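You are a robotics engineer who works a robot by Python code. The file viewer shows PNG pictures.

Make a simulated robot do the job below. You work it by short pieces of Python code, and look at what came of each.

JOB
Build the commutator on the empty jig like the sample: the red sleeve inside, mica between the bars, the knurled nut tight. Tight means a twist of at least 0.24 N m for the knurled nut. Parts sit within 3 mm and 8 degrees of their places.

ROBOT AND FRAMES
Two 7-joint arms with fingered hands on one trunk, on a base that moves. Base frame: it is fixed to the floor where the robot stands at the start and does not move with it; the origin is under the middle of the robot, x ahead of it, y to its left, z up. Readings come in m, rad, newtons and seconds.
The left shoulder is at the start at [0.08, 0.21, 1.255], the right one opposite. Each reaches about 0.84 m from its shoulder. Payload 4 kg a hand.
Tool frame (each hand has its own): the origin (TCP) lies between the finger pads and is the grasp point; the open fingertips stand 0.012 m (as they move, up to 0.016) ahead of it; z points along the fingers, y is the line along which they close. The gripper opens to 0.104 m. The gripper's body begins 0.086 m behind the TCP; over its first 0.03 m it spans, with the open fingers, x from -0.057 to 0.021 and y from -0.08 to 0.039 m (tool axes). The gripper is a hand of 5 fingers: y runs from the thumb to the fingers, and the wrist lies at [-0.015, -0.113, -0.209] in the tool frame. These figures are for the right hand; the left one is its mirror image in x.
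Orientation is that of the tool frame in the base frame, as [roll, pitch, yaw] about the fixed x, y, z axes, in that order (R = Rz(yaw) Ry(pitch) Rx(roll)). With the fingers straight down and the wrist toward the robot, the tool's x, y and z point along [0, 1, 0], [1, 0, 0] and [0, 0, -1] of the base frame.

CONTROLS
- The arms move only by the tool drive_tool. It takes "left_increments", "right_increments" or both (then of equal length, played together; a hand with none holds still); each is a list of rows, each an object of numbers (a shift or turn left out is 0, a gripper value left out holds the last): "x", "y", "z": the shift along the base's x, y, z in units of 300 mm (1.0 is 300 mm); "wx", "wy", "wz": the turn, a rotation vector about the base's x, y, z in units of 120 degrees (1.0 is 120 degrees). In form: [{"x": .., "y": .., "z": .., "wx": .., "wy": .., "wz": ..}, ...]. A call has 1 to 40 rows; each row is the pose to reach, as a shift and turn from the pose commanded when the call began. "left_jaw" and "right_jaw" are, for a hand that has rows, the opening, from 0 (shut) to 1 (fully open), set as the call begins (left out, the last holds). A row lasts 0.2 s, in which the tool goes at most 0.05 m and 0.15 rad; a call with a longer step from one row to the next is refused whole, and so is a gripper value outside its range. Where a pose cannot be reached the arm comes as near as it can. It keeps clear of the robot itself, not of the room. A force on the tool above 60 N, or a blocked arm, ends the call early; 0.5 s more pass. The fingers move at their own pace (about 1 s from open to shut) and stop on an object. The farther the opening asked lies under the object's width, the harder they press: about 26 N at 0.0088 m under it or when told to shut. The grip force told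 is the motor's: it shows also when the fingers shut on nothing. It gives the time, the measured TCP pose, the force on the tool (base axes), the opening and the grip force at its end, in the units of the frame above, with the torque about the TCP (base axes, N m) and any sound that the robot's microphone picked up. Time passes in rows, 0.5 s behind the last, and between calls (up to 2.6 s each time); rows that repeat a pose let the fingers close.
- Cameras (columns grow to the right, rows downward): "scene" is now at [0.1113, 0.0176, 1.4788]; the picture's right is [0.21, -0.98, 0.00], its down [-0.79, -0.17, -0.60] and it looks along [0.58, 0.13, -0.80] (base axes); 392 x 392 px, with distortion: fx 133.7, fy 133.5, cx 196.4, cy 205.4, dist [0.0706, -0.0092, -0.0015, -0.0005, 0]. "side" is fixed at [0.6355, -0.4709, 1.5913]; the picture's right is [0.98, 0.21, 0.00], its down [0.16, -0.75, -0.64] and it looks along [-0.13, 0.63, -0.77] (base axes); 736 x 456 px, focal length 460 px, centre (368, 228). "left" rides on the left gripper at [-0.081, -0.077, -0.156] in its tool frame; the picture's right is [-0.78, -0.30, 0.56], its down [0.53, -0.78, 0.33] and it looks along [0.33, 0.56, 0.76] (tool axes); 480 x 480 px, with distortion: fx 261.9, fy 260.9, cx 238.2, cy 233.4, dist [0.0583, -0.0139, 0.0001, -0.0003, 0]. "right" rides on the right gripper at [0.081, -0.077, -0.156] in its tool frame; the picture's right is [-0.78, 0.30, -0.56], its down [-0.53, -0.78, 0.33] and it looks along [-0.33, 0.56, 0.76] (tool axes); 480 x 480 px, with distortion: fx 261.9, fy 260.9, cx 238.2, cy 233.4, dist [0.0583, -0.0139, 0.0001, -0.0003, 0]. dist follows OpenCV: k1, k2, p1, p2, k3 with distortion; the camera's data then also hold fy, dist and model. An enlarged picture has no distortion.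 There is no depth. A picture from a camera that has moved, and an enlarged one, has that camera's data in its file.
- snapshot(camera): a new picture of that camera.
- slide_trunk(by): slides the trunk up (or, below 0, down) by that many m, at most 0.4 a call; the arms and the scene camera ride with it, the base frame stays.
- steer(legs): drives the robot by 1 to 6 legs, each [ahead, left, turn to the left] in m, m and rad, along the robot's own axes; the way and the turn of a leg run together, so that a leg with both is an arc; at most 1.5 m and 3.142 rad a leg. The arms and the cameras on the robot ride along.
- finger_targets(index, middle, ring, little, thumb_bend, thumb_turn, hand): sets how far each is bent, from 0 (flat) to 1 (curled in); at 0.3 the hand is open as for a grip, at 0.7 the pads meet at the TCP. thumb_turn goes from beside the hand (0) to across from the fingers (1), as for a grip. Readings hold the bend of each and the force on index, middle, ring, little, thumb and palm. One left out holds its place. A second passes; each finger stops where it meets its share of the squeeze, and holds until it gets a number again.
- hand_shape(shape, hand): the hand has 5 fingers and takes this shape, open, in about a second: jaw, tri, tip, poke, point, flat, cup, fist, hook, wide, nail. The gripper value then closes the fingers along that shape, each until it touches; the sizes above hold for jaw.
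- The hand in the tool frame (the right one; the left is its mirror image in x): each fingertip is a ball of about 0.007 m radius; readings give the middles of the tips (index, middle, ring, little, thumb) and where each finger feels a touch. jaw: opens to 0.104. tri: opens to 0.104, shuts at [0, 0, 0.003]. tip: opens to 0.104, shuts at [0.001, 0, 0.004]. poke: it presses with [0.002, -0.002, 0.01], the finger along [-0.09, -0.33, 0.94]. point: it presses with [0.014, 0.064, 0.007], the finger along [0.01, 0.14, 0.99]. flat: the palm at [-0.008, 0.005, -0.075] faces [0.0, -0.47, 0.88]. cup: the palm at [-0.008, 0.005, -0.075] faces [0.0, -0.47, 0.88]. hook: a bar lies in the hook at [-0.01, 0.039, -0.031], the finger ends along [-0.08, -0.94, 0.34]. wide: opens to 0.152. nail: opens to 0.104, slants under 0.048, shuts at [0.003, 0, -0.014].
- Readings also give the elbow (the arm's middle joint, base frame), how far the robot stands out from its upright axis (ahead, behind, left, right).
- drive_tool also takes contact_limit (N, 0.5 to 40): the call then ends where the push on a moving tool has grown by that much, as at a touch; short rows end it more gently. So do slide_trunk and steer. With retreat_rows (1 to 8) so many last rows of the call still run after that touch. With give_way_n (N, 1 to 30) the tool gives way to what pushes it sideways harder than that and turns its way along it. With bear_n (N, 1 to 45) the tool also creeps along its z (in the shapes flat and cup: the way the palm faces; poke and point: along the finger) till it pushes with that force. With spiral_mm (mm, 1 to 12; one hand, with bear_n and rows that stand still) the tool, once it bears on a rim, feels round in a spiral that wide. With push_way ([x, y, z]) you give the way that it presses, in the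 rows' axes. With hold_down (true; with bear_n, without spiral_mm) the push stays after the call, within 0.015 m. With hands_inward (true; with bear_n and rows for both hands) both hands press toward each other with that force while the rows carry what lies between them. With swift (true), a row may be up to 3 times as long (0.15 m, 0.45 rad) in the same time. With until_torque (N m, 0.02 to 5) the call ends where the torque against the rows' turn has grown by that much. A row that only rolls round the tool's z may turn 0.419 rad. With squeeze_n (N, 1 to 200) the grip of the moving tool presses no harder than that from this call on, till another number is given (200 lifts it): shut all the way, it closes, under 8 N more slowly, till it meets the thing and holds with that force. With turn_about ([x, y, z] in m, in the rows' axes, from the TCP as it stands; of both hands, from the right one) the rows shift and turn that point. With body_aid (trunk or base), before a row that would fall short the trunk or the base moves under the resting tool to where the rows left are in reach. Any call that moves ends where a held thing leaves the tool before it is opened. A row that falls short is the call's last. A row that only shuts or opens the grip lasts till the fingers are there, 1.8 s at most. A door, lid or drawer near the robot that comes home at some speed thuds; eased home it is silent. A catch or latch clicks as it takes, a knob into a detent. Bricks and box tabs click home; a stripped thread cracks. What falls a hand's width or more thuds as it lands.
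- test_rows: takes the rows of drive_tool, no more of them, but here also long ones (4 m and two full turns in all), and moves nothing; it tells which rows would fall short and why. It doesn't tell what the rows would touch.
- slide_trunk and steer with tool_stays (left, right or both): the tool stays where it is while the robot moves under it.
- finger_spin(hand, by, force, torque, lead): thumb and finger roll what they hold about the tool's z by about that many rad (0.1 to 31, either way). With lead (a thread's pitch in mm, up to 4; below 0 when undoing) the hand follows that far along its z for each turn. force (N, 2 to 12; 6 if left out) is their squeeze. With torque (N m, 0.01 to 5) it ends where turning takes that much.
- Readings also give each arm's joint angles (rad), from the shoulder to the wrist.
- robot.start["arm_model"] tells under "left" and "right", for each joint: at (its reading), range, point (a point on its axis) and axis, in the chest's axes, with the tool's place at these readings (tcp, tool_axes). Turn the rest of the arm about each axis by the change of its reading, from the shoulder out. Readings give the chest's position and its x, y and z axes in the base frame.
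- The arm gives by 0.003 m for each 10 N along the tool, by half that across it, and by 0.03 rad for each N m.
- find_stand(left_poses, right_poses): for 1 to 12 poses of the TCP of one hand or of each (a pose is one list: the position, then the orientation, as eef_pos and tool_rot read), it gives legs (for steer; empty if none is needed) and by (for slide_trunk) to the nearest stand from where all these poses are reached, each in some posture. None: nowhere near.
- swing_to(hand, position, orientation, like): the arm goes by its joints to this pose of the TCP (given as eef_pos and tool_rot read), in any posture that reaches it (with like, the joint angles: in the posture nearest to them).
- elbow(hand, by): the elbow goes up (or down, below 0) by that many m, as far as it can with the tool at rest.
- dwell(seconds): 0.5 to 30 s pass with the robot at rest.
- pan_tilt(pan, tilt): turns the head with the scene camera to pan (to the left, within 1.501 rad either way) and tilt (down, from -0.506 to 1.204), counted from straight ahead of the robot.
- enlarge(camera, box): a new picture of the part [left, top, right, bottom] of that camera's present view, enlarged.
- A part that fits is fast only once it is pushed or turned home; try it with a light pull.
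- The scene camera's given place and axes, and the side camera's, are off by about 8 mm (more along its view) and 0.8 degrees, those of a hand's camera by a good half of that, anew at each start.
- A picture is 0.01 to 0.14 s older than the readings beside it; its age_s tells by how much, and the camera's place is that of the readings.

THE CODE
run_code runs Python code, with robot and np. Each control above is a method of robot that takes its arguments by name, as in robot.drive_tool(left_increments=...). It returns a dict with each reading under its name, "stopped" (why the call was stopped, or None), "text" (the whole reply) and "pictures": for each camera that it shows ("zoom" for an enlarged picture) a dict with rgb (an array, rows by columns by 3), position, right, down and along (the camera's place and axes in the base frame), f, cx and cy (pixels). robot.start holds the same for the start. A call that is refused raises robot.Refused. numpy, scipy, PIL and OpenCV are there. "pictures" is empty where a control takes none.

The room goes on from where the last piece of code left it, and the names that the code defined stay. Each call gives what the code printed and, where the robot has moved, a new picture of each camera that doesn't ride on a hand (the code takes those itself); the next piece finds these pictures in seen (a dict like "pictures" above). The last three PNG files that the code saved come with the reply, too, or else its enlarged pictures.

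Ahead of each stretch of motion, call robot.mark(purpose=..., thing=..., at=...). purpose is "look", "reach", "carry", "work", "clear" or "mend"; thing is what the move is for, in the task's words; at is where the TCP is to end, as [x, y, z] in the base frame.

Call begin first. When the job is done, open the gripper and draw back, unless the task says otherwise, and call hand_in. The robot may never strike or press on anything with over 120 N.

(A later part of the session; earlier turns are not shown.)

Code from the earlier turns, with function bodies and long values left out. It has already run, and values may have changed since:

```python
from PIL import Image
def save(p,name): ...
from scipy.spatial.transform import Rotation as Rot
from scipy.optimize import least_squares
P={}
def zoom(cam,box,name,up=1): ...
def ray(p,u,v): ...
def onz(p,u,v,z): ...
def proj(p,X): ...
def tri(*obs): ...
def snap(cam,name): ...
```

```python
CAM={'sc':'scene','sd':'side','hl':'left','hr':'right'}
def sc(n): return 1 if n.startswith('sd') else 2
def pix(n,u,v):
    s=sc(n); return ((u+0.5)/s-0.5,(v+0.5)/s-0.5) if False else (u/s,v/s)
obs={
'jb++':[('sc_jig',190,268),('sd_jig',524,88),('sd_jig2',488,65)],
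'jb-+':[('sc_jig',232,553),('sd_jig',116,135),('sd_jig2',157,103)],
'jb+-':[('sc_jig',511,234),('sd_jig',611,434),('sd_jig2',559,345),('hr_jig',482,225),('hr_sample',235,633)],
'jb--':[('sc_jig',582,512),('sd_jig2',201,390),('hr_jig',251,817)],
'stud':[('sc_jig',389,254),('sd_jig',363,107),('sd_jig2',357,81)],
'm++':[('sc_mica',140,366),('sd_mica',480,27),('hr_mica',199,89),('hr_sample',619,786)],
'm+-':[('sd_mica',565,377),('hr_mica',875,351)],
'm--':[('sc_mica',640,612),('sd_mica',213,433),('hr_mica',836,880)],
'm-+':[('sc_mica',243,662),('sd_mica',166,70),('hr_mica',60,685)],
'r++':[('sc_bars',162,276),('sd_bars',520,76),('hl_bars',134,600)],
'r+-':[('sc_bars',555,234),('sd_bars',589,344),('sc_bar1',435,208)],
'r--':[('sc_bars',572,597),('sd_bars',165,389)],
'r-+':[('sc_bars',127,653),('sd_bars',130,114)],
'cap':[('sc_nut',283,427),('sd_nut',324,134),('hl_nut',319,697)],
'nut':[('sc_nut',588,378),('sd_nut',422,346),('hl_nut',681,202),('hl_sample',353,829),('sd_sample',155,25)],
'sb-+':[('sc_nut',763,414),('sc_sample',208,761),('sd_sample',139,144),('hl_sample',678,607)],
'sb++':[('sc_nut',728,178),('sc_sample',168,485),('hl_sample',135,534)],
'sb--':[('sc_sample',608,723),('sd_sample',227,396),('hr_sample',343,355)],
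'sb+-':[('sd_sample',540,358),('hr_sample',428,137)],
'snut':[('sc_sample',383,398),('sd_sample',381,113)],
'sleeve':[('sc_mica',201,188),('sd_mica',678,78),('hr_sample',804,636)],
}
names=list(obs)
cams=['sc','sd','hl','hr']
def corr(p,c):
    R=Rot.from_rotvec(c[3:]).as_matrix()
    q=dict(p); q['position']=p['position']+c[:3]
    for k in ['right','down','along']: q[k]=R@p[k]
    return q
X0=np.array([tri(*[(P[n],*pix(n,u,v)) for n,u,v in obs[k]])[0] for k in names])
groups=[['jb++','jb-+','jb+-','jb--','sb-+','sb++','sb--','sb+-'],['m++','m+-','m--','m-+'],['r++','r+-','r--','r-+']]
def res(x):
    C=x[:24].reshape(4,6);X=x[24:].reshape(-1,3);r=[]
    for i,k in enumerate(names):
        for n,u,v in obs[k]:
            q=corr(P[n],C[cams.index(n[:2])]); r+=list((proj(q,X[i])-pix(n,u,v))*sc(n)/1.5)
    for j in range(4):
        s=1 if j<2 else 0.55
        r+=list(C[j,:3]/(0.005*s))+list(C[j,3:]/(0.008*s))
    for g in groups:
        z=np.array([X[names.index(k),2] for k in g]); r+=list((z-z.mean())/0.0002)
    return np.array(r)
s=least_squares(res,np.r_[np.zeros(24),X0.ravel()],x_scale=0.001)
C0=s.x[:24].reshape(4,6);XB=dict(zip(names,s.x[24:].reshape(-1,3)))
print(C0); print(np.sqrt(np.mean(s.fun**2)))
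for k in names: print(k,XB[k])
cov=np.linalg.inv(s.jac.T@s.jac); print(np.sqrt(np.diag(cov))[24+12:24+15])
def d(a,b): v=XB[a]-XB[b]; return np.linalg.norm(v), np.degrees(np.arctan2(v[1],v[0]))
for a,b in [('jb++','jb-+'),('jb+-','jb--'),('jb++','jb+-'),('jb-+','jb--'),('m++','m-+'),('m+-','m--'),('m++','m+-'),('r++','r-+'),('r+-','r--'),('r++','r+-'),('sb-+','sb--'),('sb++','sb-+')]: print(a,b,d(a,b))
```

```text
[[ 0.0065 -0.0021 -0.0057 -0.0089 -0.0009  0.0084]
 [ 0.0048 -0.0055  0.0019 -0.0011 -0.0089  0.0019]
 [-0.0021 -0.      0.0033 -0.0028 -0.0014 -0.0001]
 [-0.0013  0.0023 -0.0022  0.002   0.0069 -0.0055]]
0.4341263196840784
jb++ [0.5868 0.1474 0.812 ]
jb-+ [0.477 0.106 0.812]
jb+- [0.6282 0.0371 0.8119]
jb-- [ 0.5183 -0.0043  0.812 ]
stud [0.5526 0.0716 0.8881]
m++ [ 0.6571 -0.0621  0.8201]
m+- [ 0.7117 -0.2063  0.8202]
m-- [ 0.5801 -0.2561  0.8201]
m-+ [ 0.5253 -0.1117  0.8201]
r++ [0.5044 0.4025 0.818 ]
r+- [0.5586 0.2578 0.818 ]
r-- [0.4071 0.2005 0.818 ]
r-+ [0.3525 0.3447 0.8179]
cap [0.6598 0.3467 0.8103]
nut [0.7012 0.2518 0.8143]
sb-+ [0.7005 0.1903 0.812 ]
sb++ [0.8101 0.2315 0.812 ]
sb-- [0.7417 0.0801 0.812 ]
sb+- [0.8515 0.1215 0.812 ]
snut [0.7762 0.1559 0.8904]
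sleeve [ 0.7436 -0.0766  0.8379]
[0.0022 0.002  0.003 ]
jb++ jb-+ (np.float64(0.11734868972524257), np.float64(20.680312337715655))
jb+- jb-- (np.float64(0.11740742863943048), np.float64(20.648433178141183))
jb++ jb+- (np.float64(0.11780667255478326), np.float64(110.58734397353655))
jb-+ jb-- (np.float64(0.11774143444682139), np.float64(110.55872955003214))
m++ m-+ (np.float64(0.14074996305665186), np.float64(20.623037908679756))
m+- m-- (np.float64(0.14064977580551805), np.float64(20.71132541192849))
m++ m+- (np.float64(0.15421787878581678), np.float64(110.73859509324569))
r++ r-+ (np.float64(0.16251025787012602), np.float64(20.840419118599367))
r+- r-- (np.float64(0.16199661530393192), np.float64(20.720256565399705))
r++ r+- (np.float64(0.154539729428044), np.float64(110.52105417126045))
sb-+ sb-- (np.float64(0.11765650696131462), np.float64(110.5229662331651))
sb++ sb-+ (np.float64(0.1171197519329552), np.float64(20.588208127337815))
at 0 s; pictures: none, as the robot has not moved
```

```python
YAW=np.radians(20.63); U=np.array([np.cos(YAW),np.sin(YAW),0]);V=np.array([-np.sin(YAW),np.cos(YAW),0]);Z=np.array([0,0,1.])
J=np.array([0.5526,0.0716,0.8])
def toB(X): X=np.asarray(X)-J; return np.stack([X@U,X@V,X@Z],-1)*1000
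def fromB(b): b=np.asarray(b,float)/1000; return J+b[...,0:1]*U+b[...,1:2]*V+b[...,2:3]*Z
def Q(n): return corr(P[n],C0[cams.index(n[:2])])
def T(*o):
    X,e=tri(*[(Q(n),*pix(n,u,v)) for n,u,v in o]); return np.round(toB(X),1),e*1000
def OZ(n,u,v,z): return np.round(toB(onz(Q(n),*pix(n,u,v),0.8+z/1000)),1)
def circ(c,pts,r0=40,z0=30,free=False):
    def f(x):
        cc=x[2:4] if free else np.array(c)
        return [np.linalg.norm(toB(onz(Q(n),*pix(n,u,v),0.8+x[1]/1000))[:2]-cc)-x[0] for n,u,v in pts]
    s=least_squares(f,[r0,z0]+(list(c) if free else [])); return np.round(s.x,2),np.round(s.fun,2)
n='sd_jig'
print('ring top outer',circ((0,0),[(n,184,228),(n,532,226),(n,358,368),(n,320,89),('sc_jig',245,350),('sc_jig',520,345),('sc_jig',383,461)]))
print('ring top inner',circ((0,0),[(n,207,228),(n,508,226),(n,360,346),('sc_jig',264,350),('sc_jig',501,345),('sc_jig',383,445)]))
print('ring bottom',circ((0,0),[(n,358,405),('sc_jig',383,489),(n,187,270),(n,529,270)]))
print('disc bottom',circ((0,0),[(n,358,429),('sc_jig',383,506),(n,187,290)]))
print('hub bottom',circ((0,0),[(n,357,313),('sc_jig',383,412),(n,289,255),(n,424,262)],20,18))
print('hub top',circ((0,0),[(n,360,233),('sc_jig',385,350),(n,291,178),(n,430,175),('sc_jig',331,306),('sc_jig',441,306)],20,58))
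print('stud base',circ((0,0),[(n,360,190),('sc_jig',385,320),(n,338,170),(n,383,170)],6,58))
print('floor inner',circ((0,0),[(n,217,240),(n,470,196),(n,498,250),('hr_jig',150,205),('hr_jig',60,137),('sc_jig',300,307),('sc_jig',470,318)],44,18))
print('plate corner top',T(('sc_jig',204,594),('sd_jig2',125,92)), 'bottom', T(('sc_jig',615,555),('sd_jig2',174,442),('hr_jig',325,942)),T(('sc_jig',617,542),('sd_jig2',173,428),('hr_jig',322,912)))
print('rack bottoms',T(('sc_bars',578,622),('sd_bars',168,423)),T(('sc_mica',622,642),('sd_mica',214,448),('hr_mica',797,912)))
for k in names: print(k,np.round(toB(XB[k]),1))
# sample
cs=(toB(XB['sb-+'])+toB(XB['sb+-']))[:2]/2; print(cs)
```

```text
ring top outer (array([46.55, 38.04]), array([-0.13,  0.09,  0.03,  0.07, -0.3 ,  0.12,  0.12]))
ring top inner (array([40.17, 38.16]), array([ 0.12,  0.04, -0.38, -0.3 ,  0.07,  0.46]))
ring bottom (array([46.45, 20.34]), array([-0.11,  0.2 , -0.59,  0.5 ]))
disc bottom (array([45.95,  8.14]), array([-0.04,  0.04, -0.  ]))
hub bottom (array([18.29, 22.73]), array([ 0.36, -0.39, -0.12,  0.15]))
hub top (array([18.24, 59.43]), array([ 0.75, -0.68, -0.14,  0.23, -0.52,  0.37]))
stud base (array([ 5.98, 60.32]), array([-0.24,  0.27, -0.22,  0.18]))
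floor inner (array([38.41, 22.05]), array([-0.26, -0.42,  0.29,  0.7 ,  0.15, -0.79,  0.32]))
plate corner top (array([-69.2,  69.5,   6.3]), array([0.3, 0.3])) bottom (array([-69.3, -69.6,  -0.4]), array([0.5, 0.2, 0.5])) (array([-69.2, -69.3,   8.1]), array([0.5, 0.2, 0.6]))
rack bottoms (array([-91. , 172.3,  -1.6]), array([0.1, 0.1])) (array([ -90.2, -316.4,    0.2]), array([0.7, 0.4, 0.4]))
jb++ [58.7 58.9 12. ]
jb-+ [-58.6  58.8  12. ]
jb+- [ 58.6 -58.9  11.9]
jb-- [-58.8 -58.9  12. ]
stud [-0.  -0.  88.1]
m++ [  50.7 -161.9   20.1]
m+- [  51.  -316.1   20.2]
m-- [ -89.7 -316.3   20.1]
m-+ [ -90.1 -161.9   20.1]
r++ [ 71.5 326.7  18. ]
r+- [ 71.2 172.1  18. ]
r-- [-90.8 171.9  18. ]
r-+ [-91.  326.1  17.9]
cap [197.3 219.6  10.3]
nut [202.6 116.3  14.3]
sb-+ [180.2  59.   12. ]
sb++ [297.4  58.9  12. ]
sb-- [180.  -58.6  12. ]
sb+- [297.3 -58.7  12. ]
snut [239.    0.1  90.4]
sleeve [ 126.5 -205.9   37.9]
[238.79     0.1764]
at 0 s; pictures: none, as the robot has not moved
```

```python
zoom('side',[360,145,395,182],'sd_bar2',1)
zoom('left',[420,175,470,222],'hl_bar2',2)
zoom('left',[385,0,455,45],'hl_samp2',2)
```

```text
at 0 s; pictures: sd_bar2.png, hl_bar2.png, hl_samp2.png
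```

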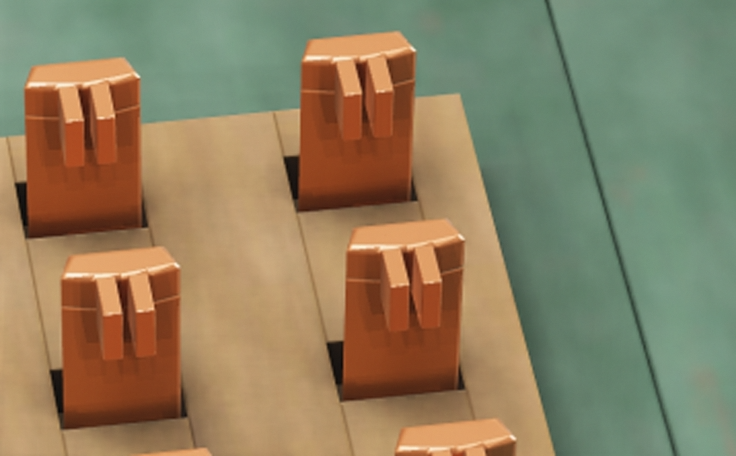

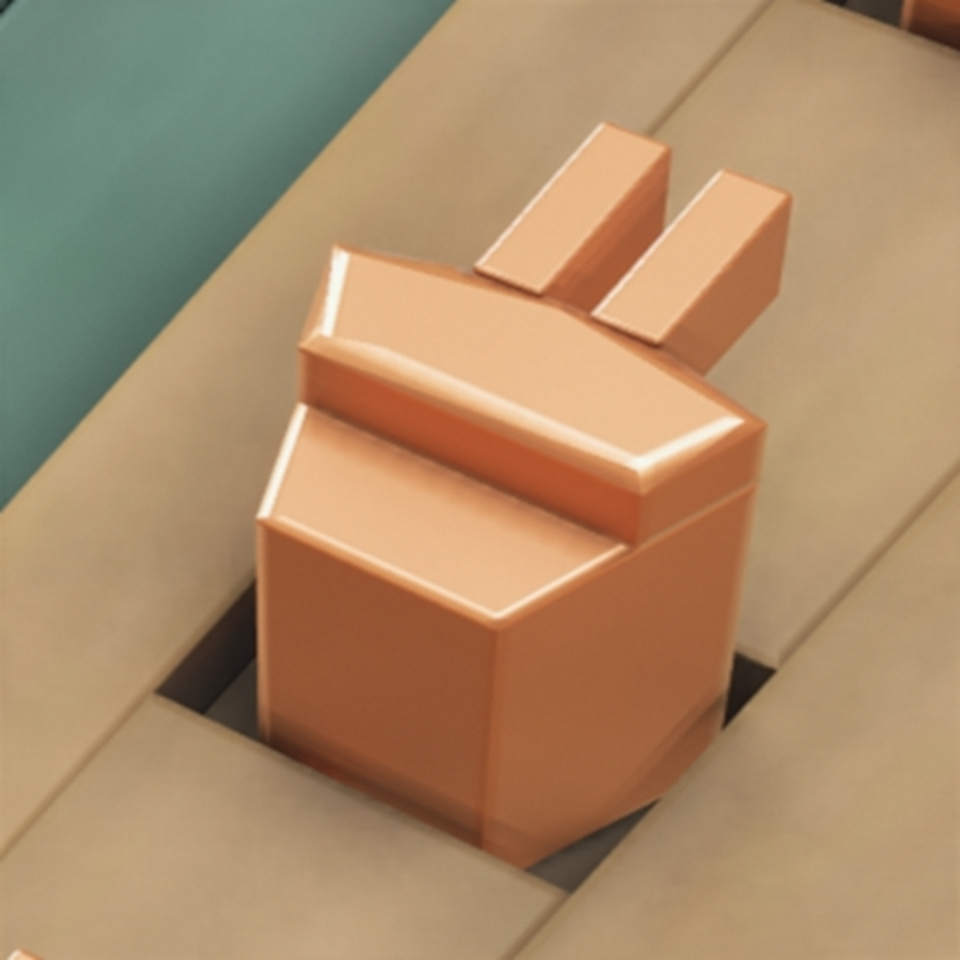

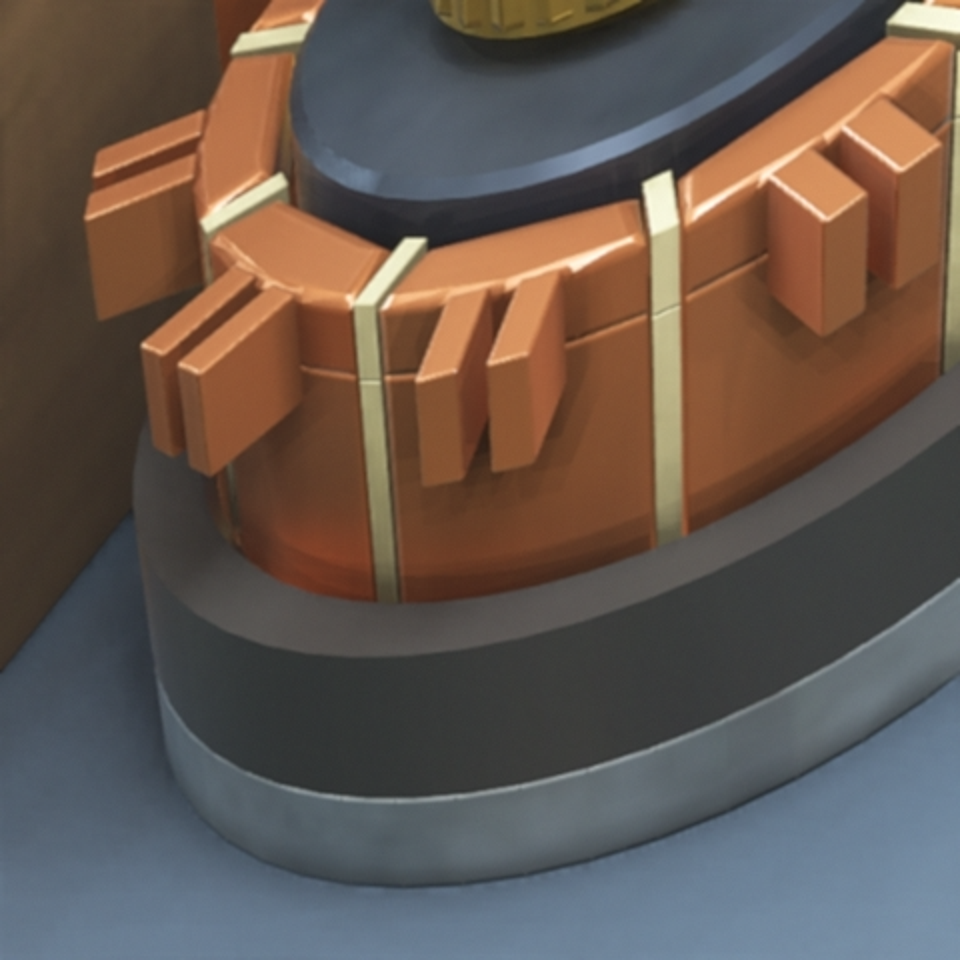

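```python
h='hl_bar2';s_='sd_bar2'
print('prong top',T((h,603,122),(s_,442,282)),T((h,671,149),(s_,423,284)),T((h,722,169),(s_,408,285)),T((h,793,196),(s_,389,287)))
print('prong bot',T((h,779,293),(s_,388,330)))
print('lip outer corners',T((h,337,243),(s_,465,238)),T((h,768,425),(s_,346,251)))
print('lip inner',T((h,318,335),(s_,448,220)),T((h,640,472),(s_,356,228)))
print('seam outer',T((h,757,486),(s_,346,282)))
for z in [46]:
    for pt in [(259,517),(498,625),(300,403),(632,545),(757,486)]: print('step',OZ(h,*pt,z))
for pt in [(156,692),(573,892),(778,668)]: print('pocket',OZ(h,*pt,18))
for pt in [(329,344),(464,389),(343,402)]: print('pocket sd',OZ(s_,*pt,18))
for pt in [(475,270),(541,294),(592,316),(659,345)]: print('prong in',OZ(h,*pt,52))
for pt in [(299,347),(640,490),(337,243),(768,425),(550,300)]: print('lip',OZ(h,*pt,51))
# mica
hm='hr_mica'
print('mica top',T((hm,282,588),('sc_mica',333,577),('sd_mica',205,88)))
# sample
print('sample prong',T(('sd_sample',503,155),('sc_sample',404,345)))
print('sample mica top outer',T(('sd_sample',366,234),('sc_sample',514,472)))
print('sample mica top outer',T(('sd_sample',263,147),('sc_sample',380,545)))
print('sample mica top inner',T(('sd_sample',284,148),('sc_sample',380,526)))
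```

```text
prong top (array([ 50.1, 232.3,  55.2]), array([0.2, 0.2])) (array([ 46.5, 232.3,  55.1]), array([0.2, 0.2])) (array([ 43.7, 232.3,  55.2]), array([0.4, 0.4])) (array([ 40.1, 232.3,  55.2]), array([0.4, 0.4]))
prong bot (array([ 40.1, 232.4,  44. ]), array([0.3, 0.3]))
lip outer corners (array([ 56.5, 244. ,  54.9]), array([0.1, 0.1])) (array([ 33.7, 243.9,  54.5]), array([0.3, 0.3]))
lip inner (array([ 54. , 249.2,  55. ]), array([0., 0.])) (array([ 36.5, 249.3,  55.3]), array([0.4, 0.4]))
seam outer (array([ 33.8, 243.8,  46.6]), array([0.3, 0.3]))
step [ 52.4 256.3  46. ]
step [ 39.2 256.3  46. ]
step [ 54.9 249.4  46. ]
step [ 36.9 249.3  46. ]
step [ 34.2 243.6  46. ]
pocket [ 57.6 258.   18. ]
pocket [ 32.9 258.   18. ]
pocket [ 32.9 241.1  18. ]
pocket sd [ 32.9 256.9  18. ]
pocket sd [ 57.  240.7  18. ]
pocket sd [ 33.  240.5  18. ]
prong in [ 51.  241.1  52. ]
prong in [ 47.5 241.   52. ]
prong in [ 44.8 241.   52. ]
prong in [ 41.3 241.1  52. ]
lip [ 55.5 248.6  51. ]
lip [ 37.3 248.4  51. ]
lip [ 57.7 242.3  51. ]
lip [ 34.7 242.4  51. ]
lip [ 47.2 240.6  51. ]
mica top (array([ -77.1, -190.4,   54.5]), array([0.6, 1.1, 1.6]))
sample prong (array([283.3, -12.1,  72.6]), array([1.1, 1.1]))
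sample mica top outer (array([226. , -36.2,  70.2]), array([0.1, 0.1]))
sample mica top outer (array([201.7,   6.1,  70.4]), array([0.3, 0.3]))
sample mica top inner (array([209.3,   5. ,  70.2]), array([0.1, 0.1]))
at 0 s; pictures: none, as the robot has not moved
```

```python
zoom('right',[105,175,175,222],'hr_mica2',2)
zoom('side',[345,325,405,385],'sd_mica2',1)
zoom('side',[465,208,525,262],'sd_samp2',1)
```

```text
at 0 s; pictures: hr_mica2.png, sd_mica2.png, sd_samp2.png
```

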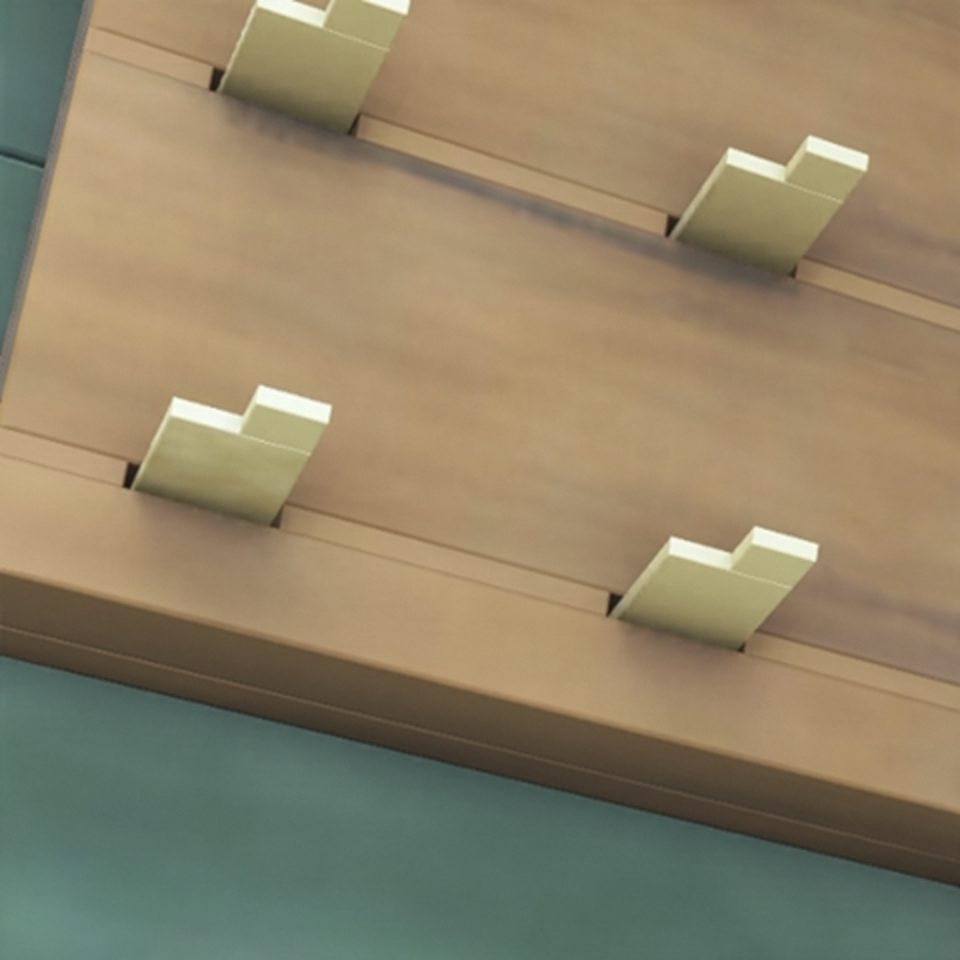

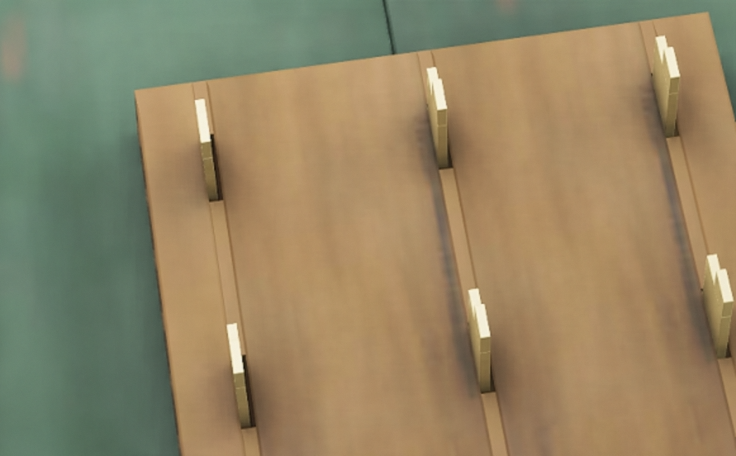

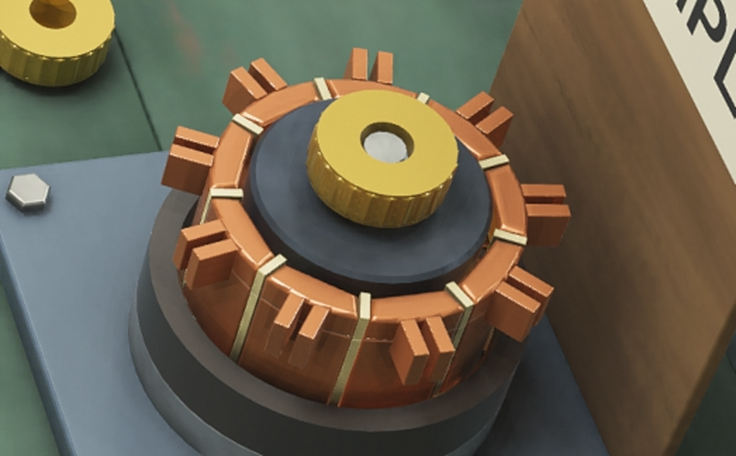

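```python
h='hr_mica2';s_='sd_mica2'
print('tab outer -u',T((h,328,422),(s_,201,143)),'+u',T((h,331,405),(s_,210,141)))
print('step inner -u',T((h,171,416),(s_,195,100)),'+u',T((h,175,398),(s_,204,99)))
print('seam',T((h,310,453),(s_,203,160)))
for pt in [(123,486),(128,461),(279,527),(285,504),(134,490),(271,525)]: print('slot',OZ(h,*pt,20))
for pt in [(210,202),(224,201),(209,200),(217,200)]: print('slot sd',OZ(s_,*pt,20))
for pt in [(256,404),(260,386),(328,422),(331,405)]: print('tab',OZ(h,*pt,49))
print('rack seam',OZ(h,0,628,6),OZ(h,0,628,8),OZ(h,0,573,20),OZ(h,0,656,0))
# sample mica tab top centres in sd_samp2
pts=[(364,306),(459,294),(510,237),(495,162),(322,89),(247,124),(227,193),(272,266)]
def f(x):
    return [np.linalg.norm(toB(onz(Q('sd_samp2'),u,v,0.8+x[1]/1000))[:2]-cs)-x[0] for u,v in pts]
s=least_squares(f,[34,70]);print(s.x,s.fun)
for u,v in pts:
    b=toB(onz(Q('sd_samp2'),u,v,0.8+s.x[1]/1000))[:2]-cs; print(np.degrees(np.arctan2(b[1],b[0])))
print('cap top',circ(cs,[('sd_samp2',253,180),('sd_samp2',490,200),('sd_samp2',370,277),('sd_samp2',290,112),('sc_sample',383,510),('sc_sample',286,455),('sc_sample',481,452)],27,75))
print('nut top',circ(cs,[('sd_samp2',314,140),('sd_samp2',457,148),('sd_samp2',385,199),('sd_samp2',385,91),('sc_sample',383,443),('sc_sample',383,361)],16,90))
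print('nut bot',circ(cs,[('sd_samp2',380,228),('sc_sample',383,473),('hl_samp2',520,38)],16,76))
# ribs top ends
for pt in [(250,176),(287,202),(217,246),(271,248),(289,294),(341,319),(401,312),(437,276),(484,291),(436,230),(490,214)]:
    b=OZ('sd_jig',*pt,26); print('rib',b,np.hypot(*b[:2]).round(1),np.degrees(np.arctan2(b[1],b[0])).round(1))
print('rib tri',T(('hr_jig',73,296),('sd_jig',401,312)),T(('hr_jig',33,382),('sd_jig',341,319)))
for pt in [(73,296),(205,312),(33,382),(15,202),(112,160)]:
    b=OZ('hr_jig',*pt,26); print('rib',b,np.hypot(*b[:2]).round(1),np.degrees(np.arctan2(b[1],b[0])).round(1))
print('sleeve outer',circ((126,-206),[('sd_mica',625,78),('sd_mica',730,78),('sd_mica',678,125),('sd_mica',674,31),('sc_mica',148,186),('sc_mica',254,192),('sc_mica',205,225),('sc_mica',196,151),('hr_sample',737,610),('hr_sample',870,660),('hr_sample',825,693),('hr_sample',783,580)],22,38,True))
print('sleeve inner',circ((126,-206),[('sd_mica',634,78),('sd_mica',723,78),('sd_mica',678,118),('sd_mica',674,38),('sc_mica',157,186),('sc_mica',246,192),('sc_mica',205,218),('sc_mica',196,158),('hr_sample',748,612),('hr_sample',860,660),('hr_sample',825,683),('hr_sample',783,589)],19,38,True))
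print('cap',circ((197,220),[('sd_nut',240,135),('sd_nut',407,142),('sd_nut',325,197),('sd_nut',322,80),('sc_nut',198,435),('sc_nut',370,428),('sc_nut',284,494),('sc_nut',290,367),('hl_nut',159,735),('hl_nut',375,563),('hl_nut',495,665),('hl_nut',280,840)],28,10,True))
print('nut',circ((202,116),[('sd_nut',370,345),('sd_nut',473,349),('sd_nut',421,384),('sd_nut',421,309),('sc_nut',540,380),('sc_nut',637,376),('sc_nut',588,413),('sc_nut',588,343),('hl_nut',576,232),('hl_nut',725,123),('hl_nut',793,170),('hl_nut',640,282)],16,14,True))
for nm,pt in [('cap hole',[(302,134),(347,134),(307,137),(343,137)]),('nut hole',[(403,346),(441,346)])]:
    print(nm,[OZ('sd_nut',*p,10 if 'cap' in nm else 14) for p in pt])
```

```text
tab outer -u (array([ -77.3, -191.6,   49.8]), array([0., 0.])) +u (array([ -75.3, -191.5,   50. ]), array([0., 0.]))
step inner -u (array([ -77.1, -176.9,   41.4]), array([0.2, 0.2])) +u (array([ -74.9, -177. ,   41.5]), array([0.1, 0.1]))
seam (array([ -77. , -191.7,   41.1]), array([0.1, 0.1]))
slot [ -75.9 -175.8   20. ]
slot [ -72.6 -175.8   20. ]
slot [ -75.8 -192.7   20. ]
slot [ -72.7 -192.9   20. ]
slot [ -76. -177.   20.]
slot [ -75.8 -191.9   20. ]
slot sd [ -75.8 -192.6   20. ]
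slot sd [ -72.6 -192.8   20. ]
slot sd [ -76. -192.   20.]
slot sd [ -74.1 -192.3   20. ]
tab [ -77.1 -184.2   49. ]
tab [ -74.8 -184.3   49. ]
tab [ -76.8 -191.7   49. ]
tab [ -74.7 -191.7   49. ]
rack seam [ -90.3 -167.8    6. ] [ -91.3 -167.7    8. ] [ -90.4 -165.7   20. ] [ -91.  -168.9    0. ]
[34.1498 70.3635] [ 0.1254 -0.1225  0.0284  0.2927 -0.0324 -0.1971 -0.3002  0.2057]
-110.08973013973821
-70.05899800942738
-30.283221533938367
9.343110198584535
90.39110959619134
130.35835489813266
170.53815416372805
-149.29982524478189
cap top (array([28.07, 74.12]), array([ 0.14, -0.05,  0.29, -0.19, -0.36, -0.16,  0.34]))
nut top (array([16.99, 89.42]), array([-0.17, -0.2 , -0.05, -0.03,  0.23,  0.22]))
nut bot (array([16.19, 77.76]), array([-0.11,  0.38, -0.27]))
rib [-24.8  28.6  26. ] 37.9 130.9
rib [-16.1  18.4  26. ] 24.4 131.2
rib [-37.1   6.5  26. ] 37.7 170.1
rib [-22.8   3.7  26. ] 23.1 170.8
rib [-20.3 -12.   26. ] 23.6 -149.4
rib [ -7.8 -22.   26. ] 23.3 -109.5
rib [  8.4 -22.   26. ] 23.5 -69.1
rib [ 20.  -11.9  26. ] 23.3 -30.8
rib [ 31.5 -18.5  26. ] 36.5 -30.4
rib [22.4  3.2 26. ] 22.6 8.1
rib [38.   6.4 26. ] 38.5 9.6
rib tri (array([  8.4, -21.5,  24.9]), array([0.2, 0.2])) (array([ -7.8, -21.5,  24.8]), array([0.3, 0.3]))
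rib [  7.4 -22.   26. ] 23.2 -71.4
rib [ 12.7 -35.8  26. ] 38.0 -70.5
rib [ -8.9 -22.1  26. ] 23.8 -111.9
rib [ 19.6 -12.2  26. ] 23.1 -31.9
rib [ 32.8 -19.6  26. ] 38.2 -30.9
sleeve outer (array([  22.26,   38.6 ,  126.16, -206.15]), array([ 0.51,  0.09, -0.06, -0.61,  0.2 ,  0.26, -1.35, -0.2 ,  0.87, -0.13,  0.46, -0.03]))
sleeve inner (array([  18.64,   38.43,  126.46, -206.28]), array([ 0.54,  0.43,  0.27, -0.2 , -0.  ,  0.48, -1.54, -0.93,  1.08, -0.08,  0.08, -0.11]))
cap (array([ 28.77,   8.97, 197.36, 219.41]), array([ 0.11, -0.1 ,  0.07,  0.05, -0.17,  0.05, -0.  ,  0.24, -0.11, -0.08, -0.17,  0.11]))
nut (array([ 16.47,  14.26, 202.53, 116.23]), array([ 0.4 , -0.03,  0.1 , -0.1 , -0.1 ,  0.02, -0.52,  0.13,  0.06, -0.24,  0.16,  0.12]))
cap hole [array([190. , 221.2,  10. ]), array([205.4, 219. ,  10. ]), array([191.3, 219.5,  10. ]), array([203.6, 217.7,  10. ])]
nut hole [array([196.5, 117.3,  14. ]), array([208.7, 115.6,  14. ])]
at 0 s; pictures: none, as the robot has not moved
```

```python
from PIL import ImageDraw
def oncyl(n,u,v,c,r):
    o,d=ray(Q(n),*pix(n,u,v)); ob=toB(o); db=toB(o+d*0.001)-ob
    a=db[:2]@db[:2]; w=ob[:2]-c; b=2*w@db[:2]; cc=w@w-r*r
    t=(-b-np.sqrt(b*b-4*a*cc))/(2*a); X=ob+t*db; return round(X[2],1),round(np.degrees(np.arctan2(*(X[:2]-c)[::-1])),2)
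n='hl_samp2'
for nm,pt,r in [('mica top',(366,307),37.7),('mica seam',(372,381),37.7),('mica top',(665,237),37.7),('mica seam',(667,308),37.7),('bar seam',(600,331),37.4),('bar seam',(335,373),37.4),('mica edge',(653,420),37.7),('mica edge',(681,420),37.7),('gap',(648,420),37.5),('gap',(685,420),37.5),('cap ch low',(400,200),28.8),('cap ch top',(400,176),27.5),('cap ch low',(700,135),28.8),('nut bot',(520,38),16.3),('prong top',(826,222),47.5),('prong bot',(822,338),47.5)]:
    print(nm,oncyl(n,*pt,cs,r))
Image.fromarray(robot.enlarge(camera='side',box=[280,100,640,456])['pictures']['zoom']['rgb']).save('a.png')
zoom('side',[425,165,462,196],'sd_cap',1)
```

```text
mica top (np.float64(69.5), np.float64(89.57))
mica seam (np.float64(61.5), np.float64(89.64))
mica top (np.float64(69.3), np.float64(129.53))
mica seam (np.float64(62.0), np.float64(129.67))
bar seam (np.float64(62.1), np.float64(121.35))
bar seam (np.float64(61.7), np.float64(82.8))
mica edge (np.float64(50.8), np.float64(127.76))
mica edge (np.float64(49.5), np.float64(131.27))
gap (np.float64(50.8), np.float64(127.14))
gap (np.float64(49.1), np.float64(131.81))
cap ch low (np.float64(72.6), np.float64(83.97))
cap ch top (np.float64(73.8), np.float64(81.68))
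cap ch low (np.float64(71.2), np.float64(136.58))
nut bot (np.float64(78.1), np.float64(92.83))
prong top (np.float64(69.8), np.float64(143.99))
prong bot (np.float64(58.3), np.float64(143.84))
at 0 s; pictures: a.png, sd_cap.png
```

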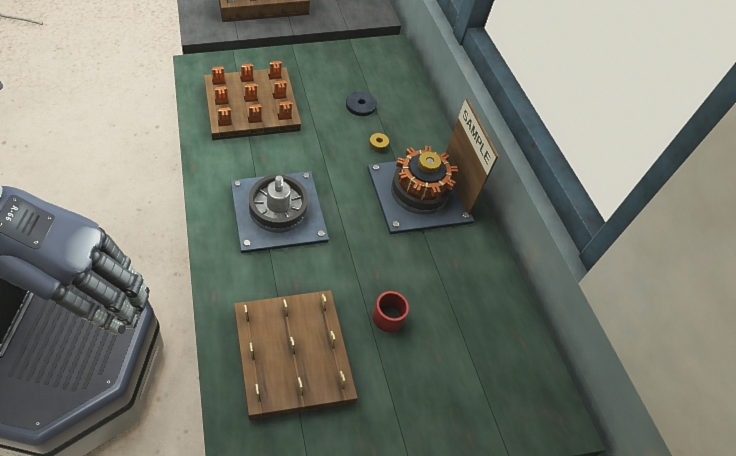

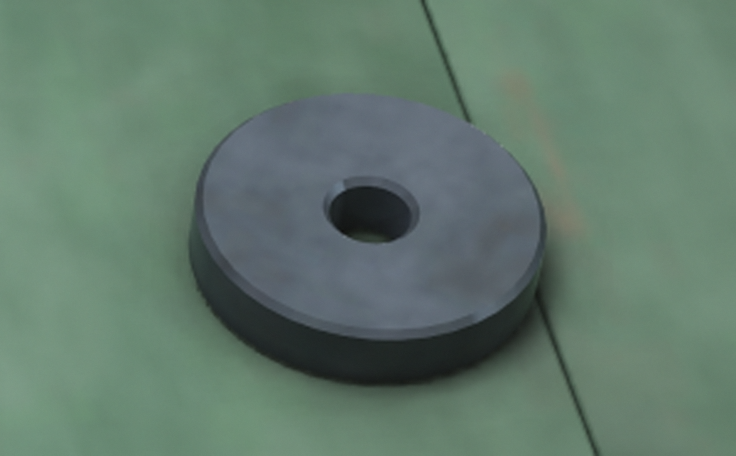

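```python
AM=robot.start['arm_model']
def fk(h,q,full=False):
    m=AM[h]; R=np.eye(3);t=np.zeros(3);pts=[];axs=[]
    for i in range(7):
        a=np.array(m['axis'][i]);a=a/np.linalg.norm(a);p=np.array(m['point'][i])
        pts.append(R@p+t);axs.append(R@a)
        th=q[i]-m['at'][i];K=np.array([[0,-a[2],a[1]],[a[2],0,-a[0]],[-a[1],a[0],0]])
        Ri=np.eye(3)+np.sin(th)*K+(1-np.cos(th))*K@K
        t=R@(p-Ri@p)+t;R=R@Ri
    pos=R@np.array(m['tcp'])+t; Rt=R@np.array(m['tool_axes']).T
    return (pos,Rt,np.array(pts),np.array(axs)) if full else (pos,Rt)
def Rdown(psi):
    y=np.array([np.cos(psi),np.sin(psi),0]);z=np.array([0,0,-1.]);return np.stack([np.cross(y,z),y,z],1)
def ik(h,pos,R,q0,it=100,mar=0.05):
    rg=np.array(AM[h]['range']);lo=rg[:,0]+mar;hi=rg[:,1]-mar;q=np.clip(np.array(q0,float),lo,hi)
    for k in range(it):
        p,Rt,pts,axs=fk(h,q,True)
        e=np.r_[pos-p,0.25*Rot.from_matrix(R@Rt.T).as_rotvec()]
        if np.linalg.norm(e)<2e-4: return q,True
        Jm=np.r_[np.cross(axs,p-pts).T,0.25*axs.T]
        w=np.ones(7)
        for _ in range(3):
            Jw=Jm*w;dq=w*(Jw.T@np.linalg.solve(Jw@Jw.T+1e-4*np.eye(6),e))
            bad=((q<=lo+1e-6)&(dq<0))|((q>=hi-1e-6)&(dq>0))
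            if not (bad&(w>0)).any(): break
            w[bad]=0
        n=np.abs(dq).max()
        if n>0.3:dq*=0.3/n
        q=np.clip(q+dq,lo,hi)
    return q,False
def Rz(a): return Rot.from_rotvec([0,0,a]).as_matrix()
def sweep(h,X,base,hz):
    # base=(x,y,heading); returns the continuous range of headings (bench frame) reached from heading 0
    Rb=Rz(base[2]);pos=Rb.T@(X-np.array([base[0],base[1],hz]))
    q,ok=ik(h,pos,Rb.T@Rdown(YAW),AM[h]['at'],300)
    if not ok: return None
    out=[]
    for sg in (-1,1):
        qq=q;a=0
        while abs(a)<270:
            q2,ok=ik(h,pos,Rb.T@Rdown(YAW+np.radians(a+sg*10)),qq,40)
            if not ok:break
            a+=sg*10;qq=q2
        out.append(a)
    return out
print(toB(np.array([0,0,0.8])))
def basepose(u,v,hd=0): X=fromB(np.array([u,v,0]));return (X[0],X[1],YAW+np.radians(hd))
import time;t0=time.time()
for base in [(0,0,0),basepose(-540,0),basepose(-470,0),basepose(-400,0)]:
  for hz in [1.255,1.36,1.45]:
    print(np.round(base,2),hz,[ (nm,h,sweep(h,fromB(np.array(b)),base,hz)) for nm,b in [('jig',[0,0,70]),('bars',[-10,230,55]),('mica',[-20,-240,50])] for h in ['left','right']])
print(time.time()-t0)
```

```text
[-542.3916  127.6898    0.    ]
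[0 0 0] 1.255 [('jig', 'left', [-150, 90]), ('jig', 'right', [-90, 90]), ('bars', 'left', [-210, 180]), ('bars', 'right', [-30, 70]), ('mica', 'left', None), ('mica', 'right', [-110, 70])]
[0 0 0] 1.36 [('jig', 'left', [-120, 70]), ('jig', 'right', [-60, 70]), ('bars', 'left', [-180, 160]), ('bars', 'right', None), ('mica', 'left', None), ('mica', 'right', [-90, 40])]
[0 0 0] 1.45 [('jig', 'left', [-90, 40]), ('jig', 'right', [-30, 40]), ('bars', 'left', [-120, 110]), ('bars', 'right', None), ('mica', 'left', None), ('mica', 'right', [-50, 10])]
[ 0.05 -0.12  0.36] 1.255 [('jig', 'left', [-130, 100]), ('jig', 'right', [-100, 130]), ('bars', 'left', [-160, 170]), ('bars', 'right', [-10, 80]), ('mica', 'left', [-80, 10]), ('mica', 'right', [-170, 170])]
[ 0.05 -0.12  0.36] 1.36 [('jig', 'left', [-110, 70]), ('jig', 'right', [-70, 110]), ('bars', 'left', [-100, 120]), ('bars', 'right', None), ('mica', 'left', None), ('mica', 'right', [-130, 110])]
[ 0.05 -0.12  0.36] 1.45 [('jig', 'left', [-80, 40]), ('jig', 'right', [-40, 80]), ('bars', 'left', [-70, 90]), ('bars', 'right', None), ('mica', 'left', None), ('mica', 'right', [-90, 70])]
[ 0.11 -0.09  0.36] 1.255 [('jig', 'left', [-200, 140]), ('jig', 'right', [-140, 200]), ('bars', 'left', [-200, 190]), ('bars', 'right', [-30, 110]), ('mica', 'left', [-110, 30]), ('mica', 'right', [-200, 200])]
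[ 0.11 -0.09  0.36] 1.36 [('jig', 'left', [-150, 110]), ('jig', 'right', [-110, 150]), ('bars', 'left', [-180, 180]), ('bars', 'right', [0, 90]), ('mica', 'left', [-90, 0]), ('mica', 'right', [-60, 180])]
[ 0.11 -0.09  0.36] 1.45 [('jig', 'left', [-110, 70]), ('jig', 'right', [-20, 20]), ('bars', 'left', [-110, 130]), ('bars', 'right', None), ('mica', 'left', None), ('mica', 'right', [-40, 110])]
[ 0.18 -0.07  0.36] 1.255 [('jig', 'left', [-230, 160]), ('jig', 'right', [-160, 230]), ('bars', 'left', [-220, 90]), ('bars', 'right', [-50, 140]), ('mica', 'left', [-140, 40]), ('mica', 'right', [-80, 220])]
[ 0.18 -0.07  0.36] 1.36 [('jig', 'left', [-220, 90]), ('jig', 'right', [-90, 220]), ('bars', 'left', [-210, 90]), ('bars', 'right', [-20, 120]), ('mica', 'left', [-70, 10]), ('mica', 'right', [-100, 210])]
[ 0.18 -0.07  0.36] 1.45 [('jig', 'left', [-150, 60]), ('jig', 'right', [-60, 150]), ('bars', 'left', [-180, 80]), ('bars', 'right', None), ('mica', 'left', None), ('mica', 'right', [-80, 180])]
9.620202541351318
at 0 s; pictures: none, as the robot has not moved
```

```python
zoom('scene',[110,200,290,370],'sc_floor',2)
zoom('side',[60,230,360,456],'sd_base',1)
zoom('right',[0,200,260,480],'hr_floor',1)
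```

```text
at 0 s; pictures: sc_floor.png, sd_base.png, hr_floor.png
```

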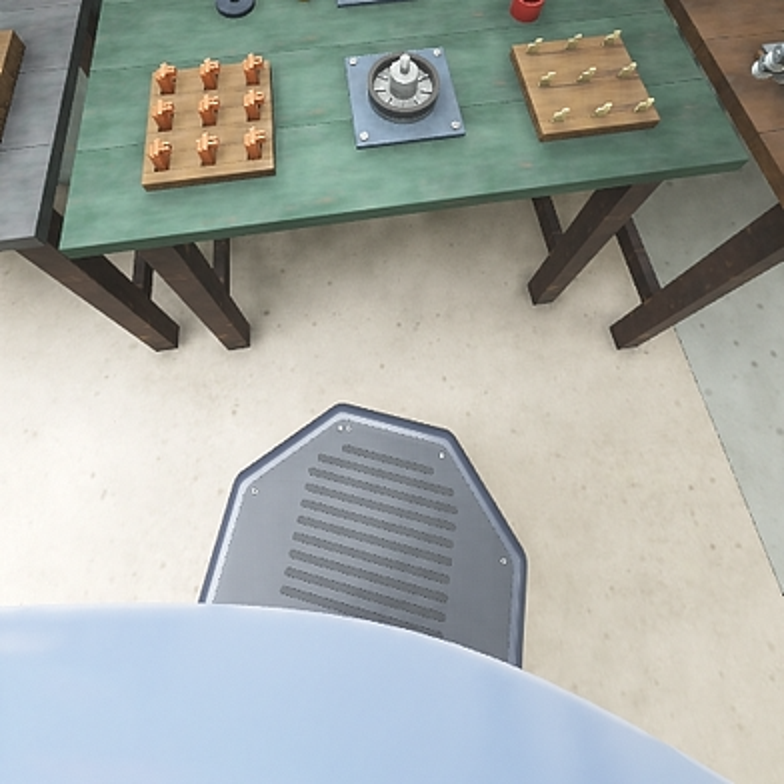

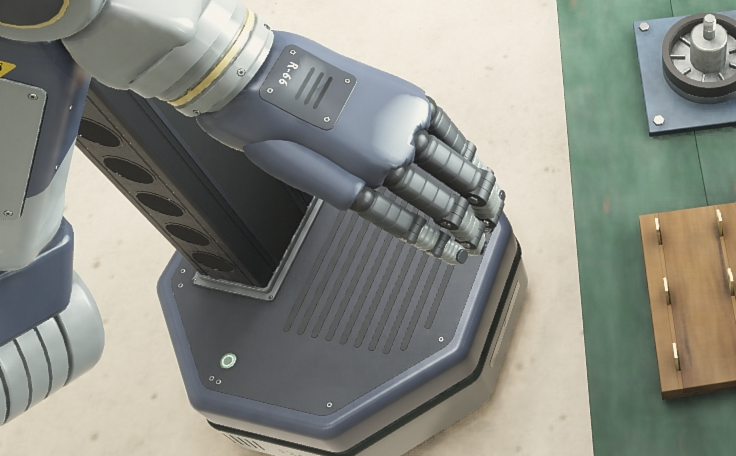

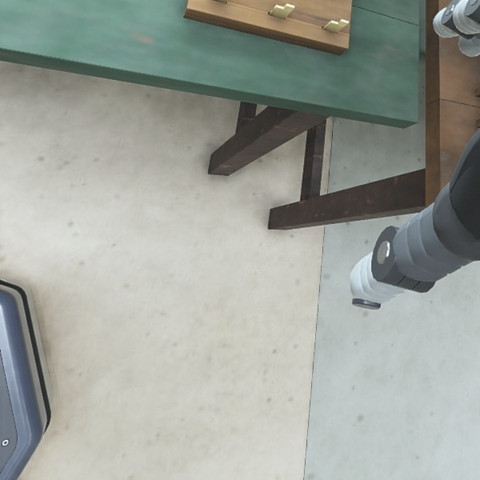

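```python
n='sc_floor'
print('edge',OZ(n,62,250,-2),OZ(n,747,158,-2))
print('legs',OZ(n,250,347,-800),OZ(n,532,303,-800),OZ(n,617,348,-800),OZ(n,178,348,-800))
X,e=tri((Q(n),441/2,455/2),(Q('sd_base'),441,340));print(X,e)
for pt in [(340,403),(452,428),(526,555),(235,475)]: print(onz(Q(n),pt[0]/2,pt[1]/2,X[2]-0.01))
def cur(h,r=None):
    r=r or S
    return np.array(r[h+'_eef_pos']),Rot.from_euler('xyz',r[h+'_tool_rot']).as_matrix()
S=robot.start
def row(dp,rv): return dict(x=float(dp[0]/0.3),y=float(dp[1]/0.3),z=float(dp[2]/0.3),wx=float(rv[0]/np.radians(120)),wy=float(rv[1]/np.radians(120)),wz=float(rv[2]/np.radians(120)))
def vtest(h,way,base,dz=0):
    # way: (bench point, heading deg) as seen from a stand 'base'
    p0,R0=cur(h);rows=[]
    for b,a in way:
        X=Rz(base[2]).T@(fromB(np.array(b))-np.array([base[0],base[1],dz]))
        rows.append(row(X-p0,[0,0,YAW+np.radians(a)-base[2]]))
    r=robot.test_rows(**{h+'_increments':rows}); return r['text']
base=basepose(-440,0)
for a in [-160,120,160]:
    print(a,vtest('left',[([-10,250,120],0),([-10,250,55],0),([-10,200,130],a/4),([0,100,130],a/2),([0,0,130],a),([0,0,65],a)],base))
for a in [-140,140,180]:
    print(a,vtest('right',[([-10,-250,120],0),([-10,-250,55],0),([-10,-200,130],a/4),([0,-100,130],a/2),([0,0,130],a),([0,0,65],a)],base))
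```

```text
edge [-150.5  414.8   -2. ] [-147.2 -415.5   -2. ]
legs [-109.1  330.9 -800. ] [-104.6 -328.1 -800. ] [-225.5 -490.6 -800. ] [ -88.9  491.1 -800. ]
[ 0.2085 -0.0888  0.2454] [0.0002 0.0002]
[0.2471 0.1008 0.2354]
[ 0.2531 -0.1022  0.2354]
[ 0.1069 -0.2429  0.2354]
[0.1048 0.2474 0.2354]
-160 every row is in reach
left fingertips at the last pose, as now bent (base frame): [[0.382, -0.014, 0.863], [0.387, -0.03, 0.862], [0.392, -0.047, 0.866], [0.4, -0.06, 0.885], [0.494, 0.02, 0.864]]
120 every row is in reach
left fingertips at the last pose, as now bent (base frame): [[0.415, 0.053, 0.863], [0.399, 0.046, 0.862], [0.384, 0.038, 0.866], [0.373, 0.028, 0.885], [0.468, -0.051, 0.864]]
160 every row is in reach
left fingertips at the last pose, as now bent (base frame): [[0.386, 0.026, 0.863], [0.379, 0.01, 0.862], [0.372, -0.006, 0.866], [0.37, -0.021, 0.885], [0.494, -0.02, 0.864]]
-140 every row is in reach
right fingertips at the last pose, as now bent (base frame): [[0.398, -0.042, 0.861], [0.386, -0.03, 0.86], [0.375, -0.017, 0.864], [0.367, -0.004, 0.883], [0.484, 0.038, 0.862]]
140 every row is in reach
right fingertips at the last pose, as now bent (base frame): [[0.39, 0.032, 0.861], [0.4, 0.046, 0.86], [0.411, 0.059, 0.864], [0.423, 0.069, 0.883], [0.484, -0.038, 0.862]]
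180 every row is in reach
right fingertips at the last pose, as now bent (base frame): [[0.381, -0.006, 0.861], [0.38, 0.011, 0.86], [0.38, 0.028, 0.864], [0.382, 0.043, 0.883], [0.498, 0.0, 0.862]]
at 0 s; pictures: scene, side
```

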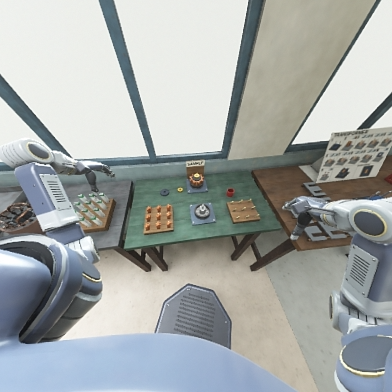

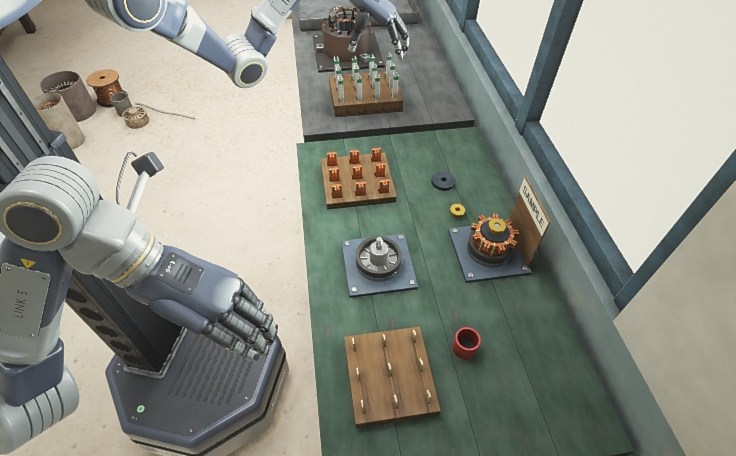

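```python
# mounting errors, kept in each camera's own axes
def axes(p): return np.stack([p['right'],p['down'],p['along']],1)
CC={}
for k,nm in zip(cams,['sc_jig','sd_jig','hl_bars','hr_mica']):
    A=axes(P[nm]);c=C0[cams.index(k)];CC[k]=np.r_[A.T@c[:3],A.T@c[3:]]
def corr2(p,c):
    A=axes(p);u_,s_,vt=np.linalg.svd(A);A=u_@vt;B=A@Rot.from_rotvec(c[3:]).as_matrix()
    q=dict(p);q['position']=p['position']+A@c[:3];q['right'],q['down'],q['along']=B.T;return q
def Q(n): return corr2(P[n],CC[n[:2]])
def brief(r,hs=('left','right')):
    print('t',r.get('t'),'stopped',r['stopped'])
    for h in hs:
        if h+'_eef_pos' in r:
            p,R=cur(h,r); y=R[:,1]
            print(h,'B',np.round(toB(p),1),'psi',round(np.degrees(np.arctan2(y@V,y@U)),2),'tilt',np.round(np.degrees([R[:,2]@U,R[:,2]@V]),2),'F',r[h+'_ft_force'],'T',r[h+'_torque'],'open',r[h+'_opening'],'grip',r[h+'_grasp_force'])
bx,by,th=basepose(-435,0)
Vm=np.array([[np.sin(th)/th,-(1-np.cos(th))/th],[(1-np.cos(th))/th,np.sin(th)/th]])
tw=np.linalg.solve(Vm,[bx,by]);print(bx,by,th,tw)
p,R=cur('right');pe=Rz(th)@p+np.array([bx,by,0])
robot.mark(purpose='reach',thing='red sleeve',at=[float(v) for v in pe])
S=robot.steer(legs=[[float(tw[0]),float(tw[1]),float(th)]]);print(S['text'])
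```

```text
0.14549429514354106 -0.08166429810404566 0.36006142468643015 [ 0.1292 -0.107 ]
t: 2.1
left_eef_pos: [0.3919, 0.5523, 1.0355]
left_tool_rot: [-3.139, 0.001, 1.938]
left_ft_force: [0.1, -0.9, -0.2]
left_torque: [-0.02, -0.03, -0.01]
left_opening: 0.1035
left_grasp_force: 0.0
left_shape: jaw
left_bend: [0.3, 0.3, 0.3, 0.3, 0.3, 0.97]
left_finger forces: [0.0, 0.0, 0.1, 0.0, 0.1, 0.1]
left_fingertips: [[-0.0062, 0.0574, 0.003], [0.0105, 0.0584, 0.0043], [0.0287, 0.0595, -0.0004], [0.0432, 0.0574, -0.0191], [0.001, -0.0598, 0.0023]]
left_joint angles: [1.108, 0.813, -0.351, 1.536, 0.709, -1.731, -0.469]
left_elbow: [0.158, 0.3483, 1.0389]
right_eef_pos: [0.6157, -0.1619, 1.0755]
right_tool_rot: [-3.138, 0.002, 1.94]
right_ft_force: [-0.8, -0.4, -0.1]
right_torque: [-0.02, 0.01, -0.01]
right_opening: 0.1037
right_grasp_force: 0.0
right_shape: jaw
right_bend: [0.3, 0.3, 0.3, 0.3, 0.3, 0.97]
right_finger forces: [0.1, 0.0, 0.0, 0.0, 0.0, 0.0]
right_fingertips: [[0.0062, 0.057, 0.0027], [-0.0102, 0.0585, 0.004], [-0.0281, 0.0587, -0.0002], [-0.0426, 0.0569, -0.0187], [-0.0006, -0.0595, 0.0024]]
right_joint angles: [0.909, 0.766, -0.768, 2.253, 0.642, -2.014, 0.408]
right_elbow: [0.4624, -0.3646, 1.0305]
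trunk travel left (down, up): [-0.63, 0.21]
robot x, y, heading: [0.1484, -0.0829, 0.367]
stands out: [0.533, 0.27, 0.566, 0.445]
chest position: [0.1496, -0.0799, 1.2554]
chest axes: [[0.9329, 0.3601, -0.0022], [-0.3601, 0.9329, -0.0005], [0.0019, 0.0012, 1.0]]
head pan, tilt: [0.211, 0.93]
at 2 s; pictures: scene, side
```

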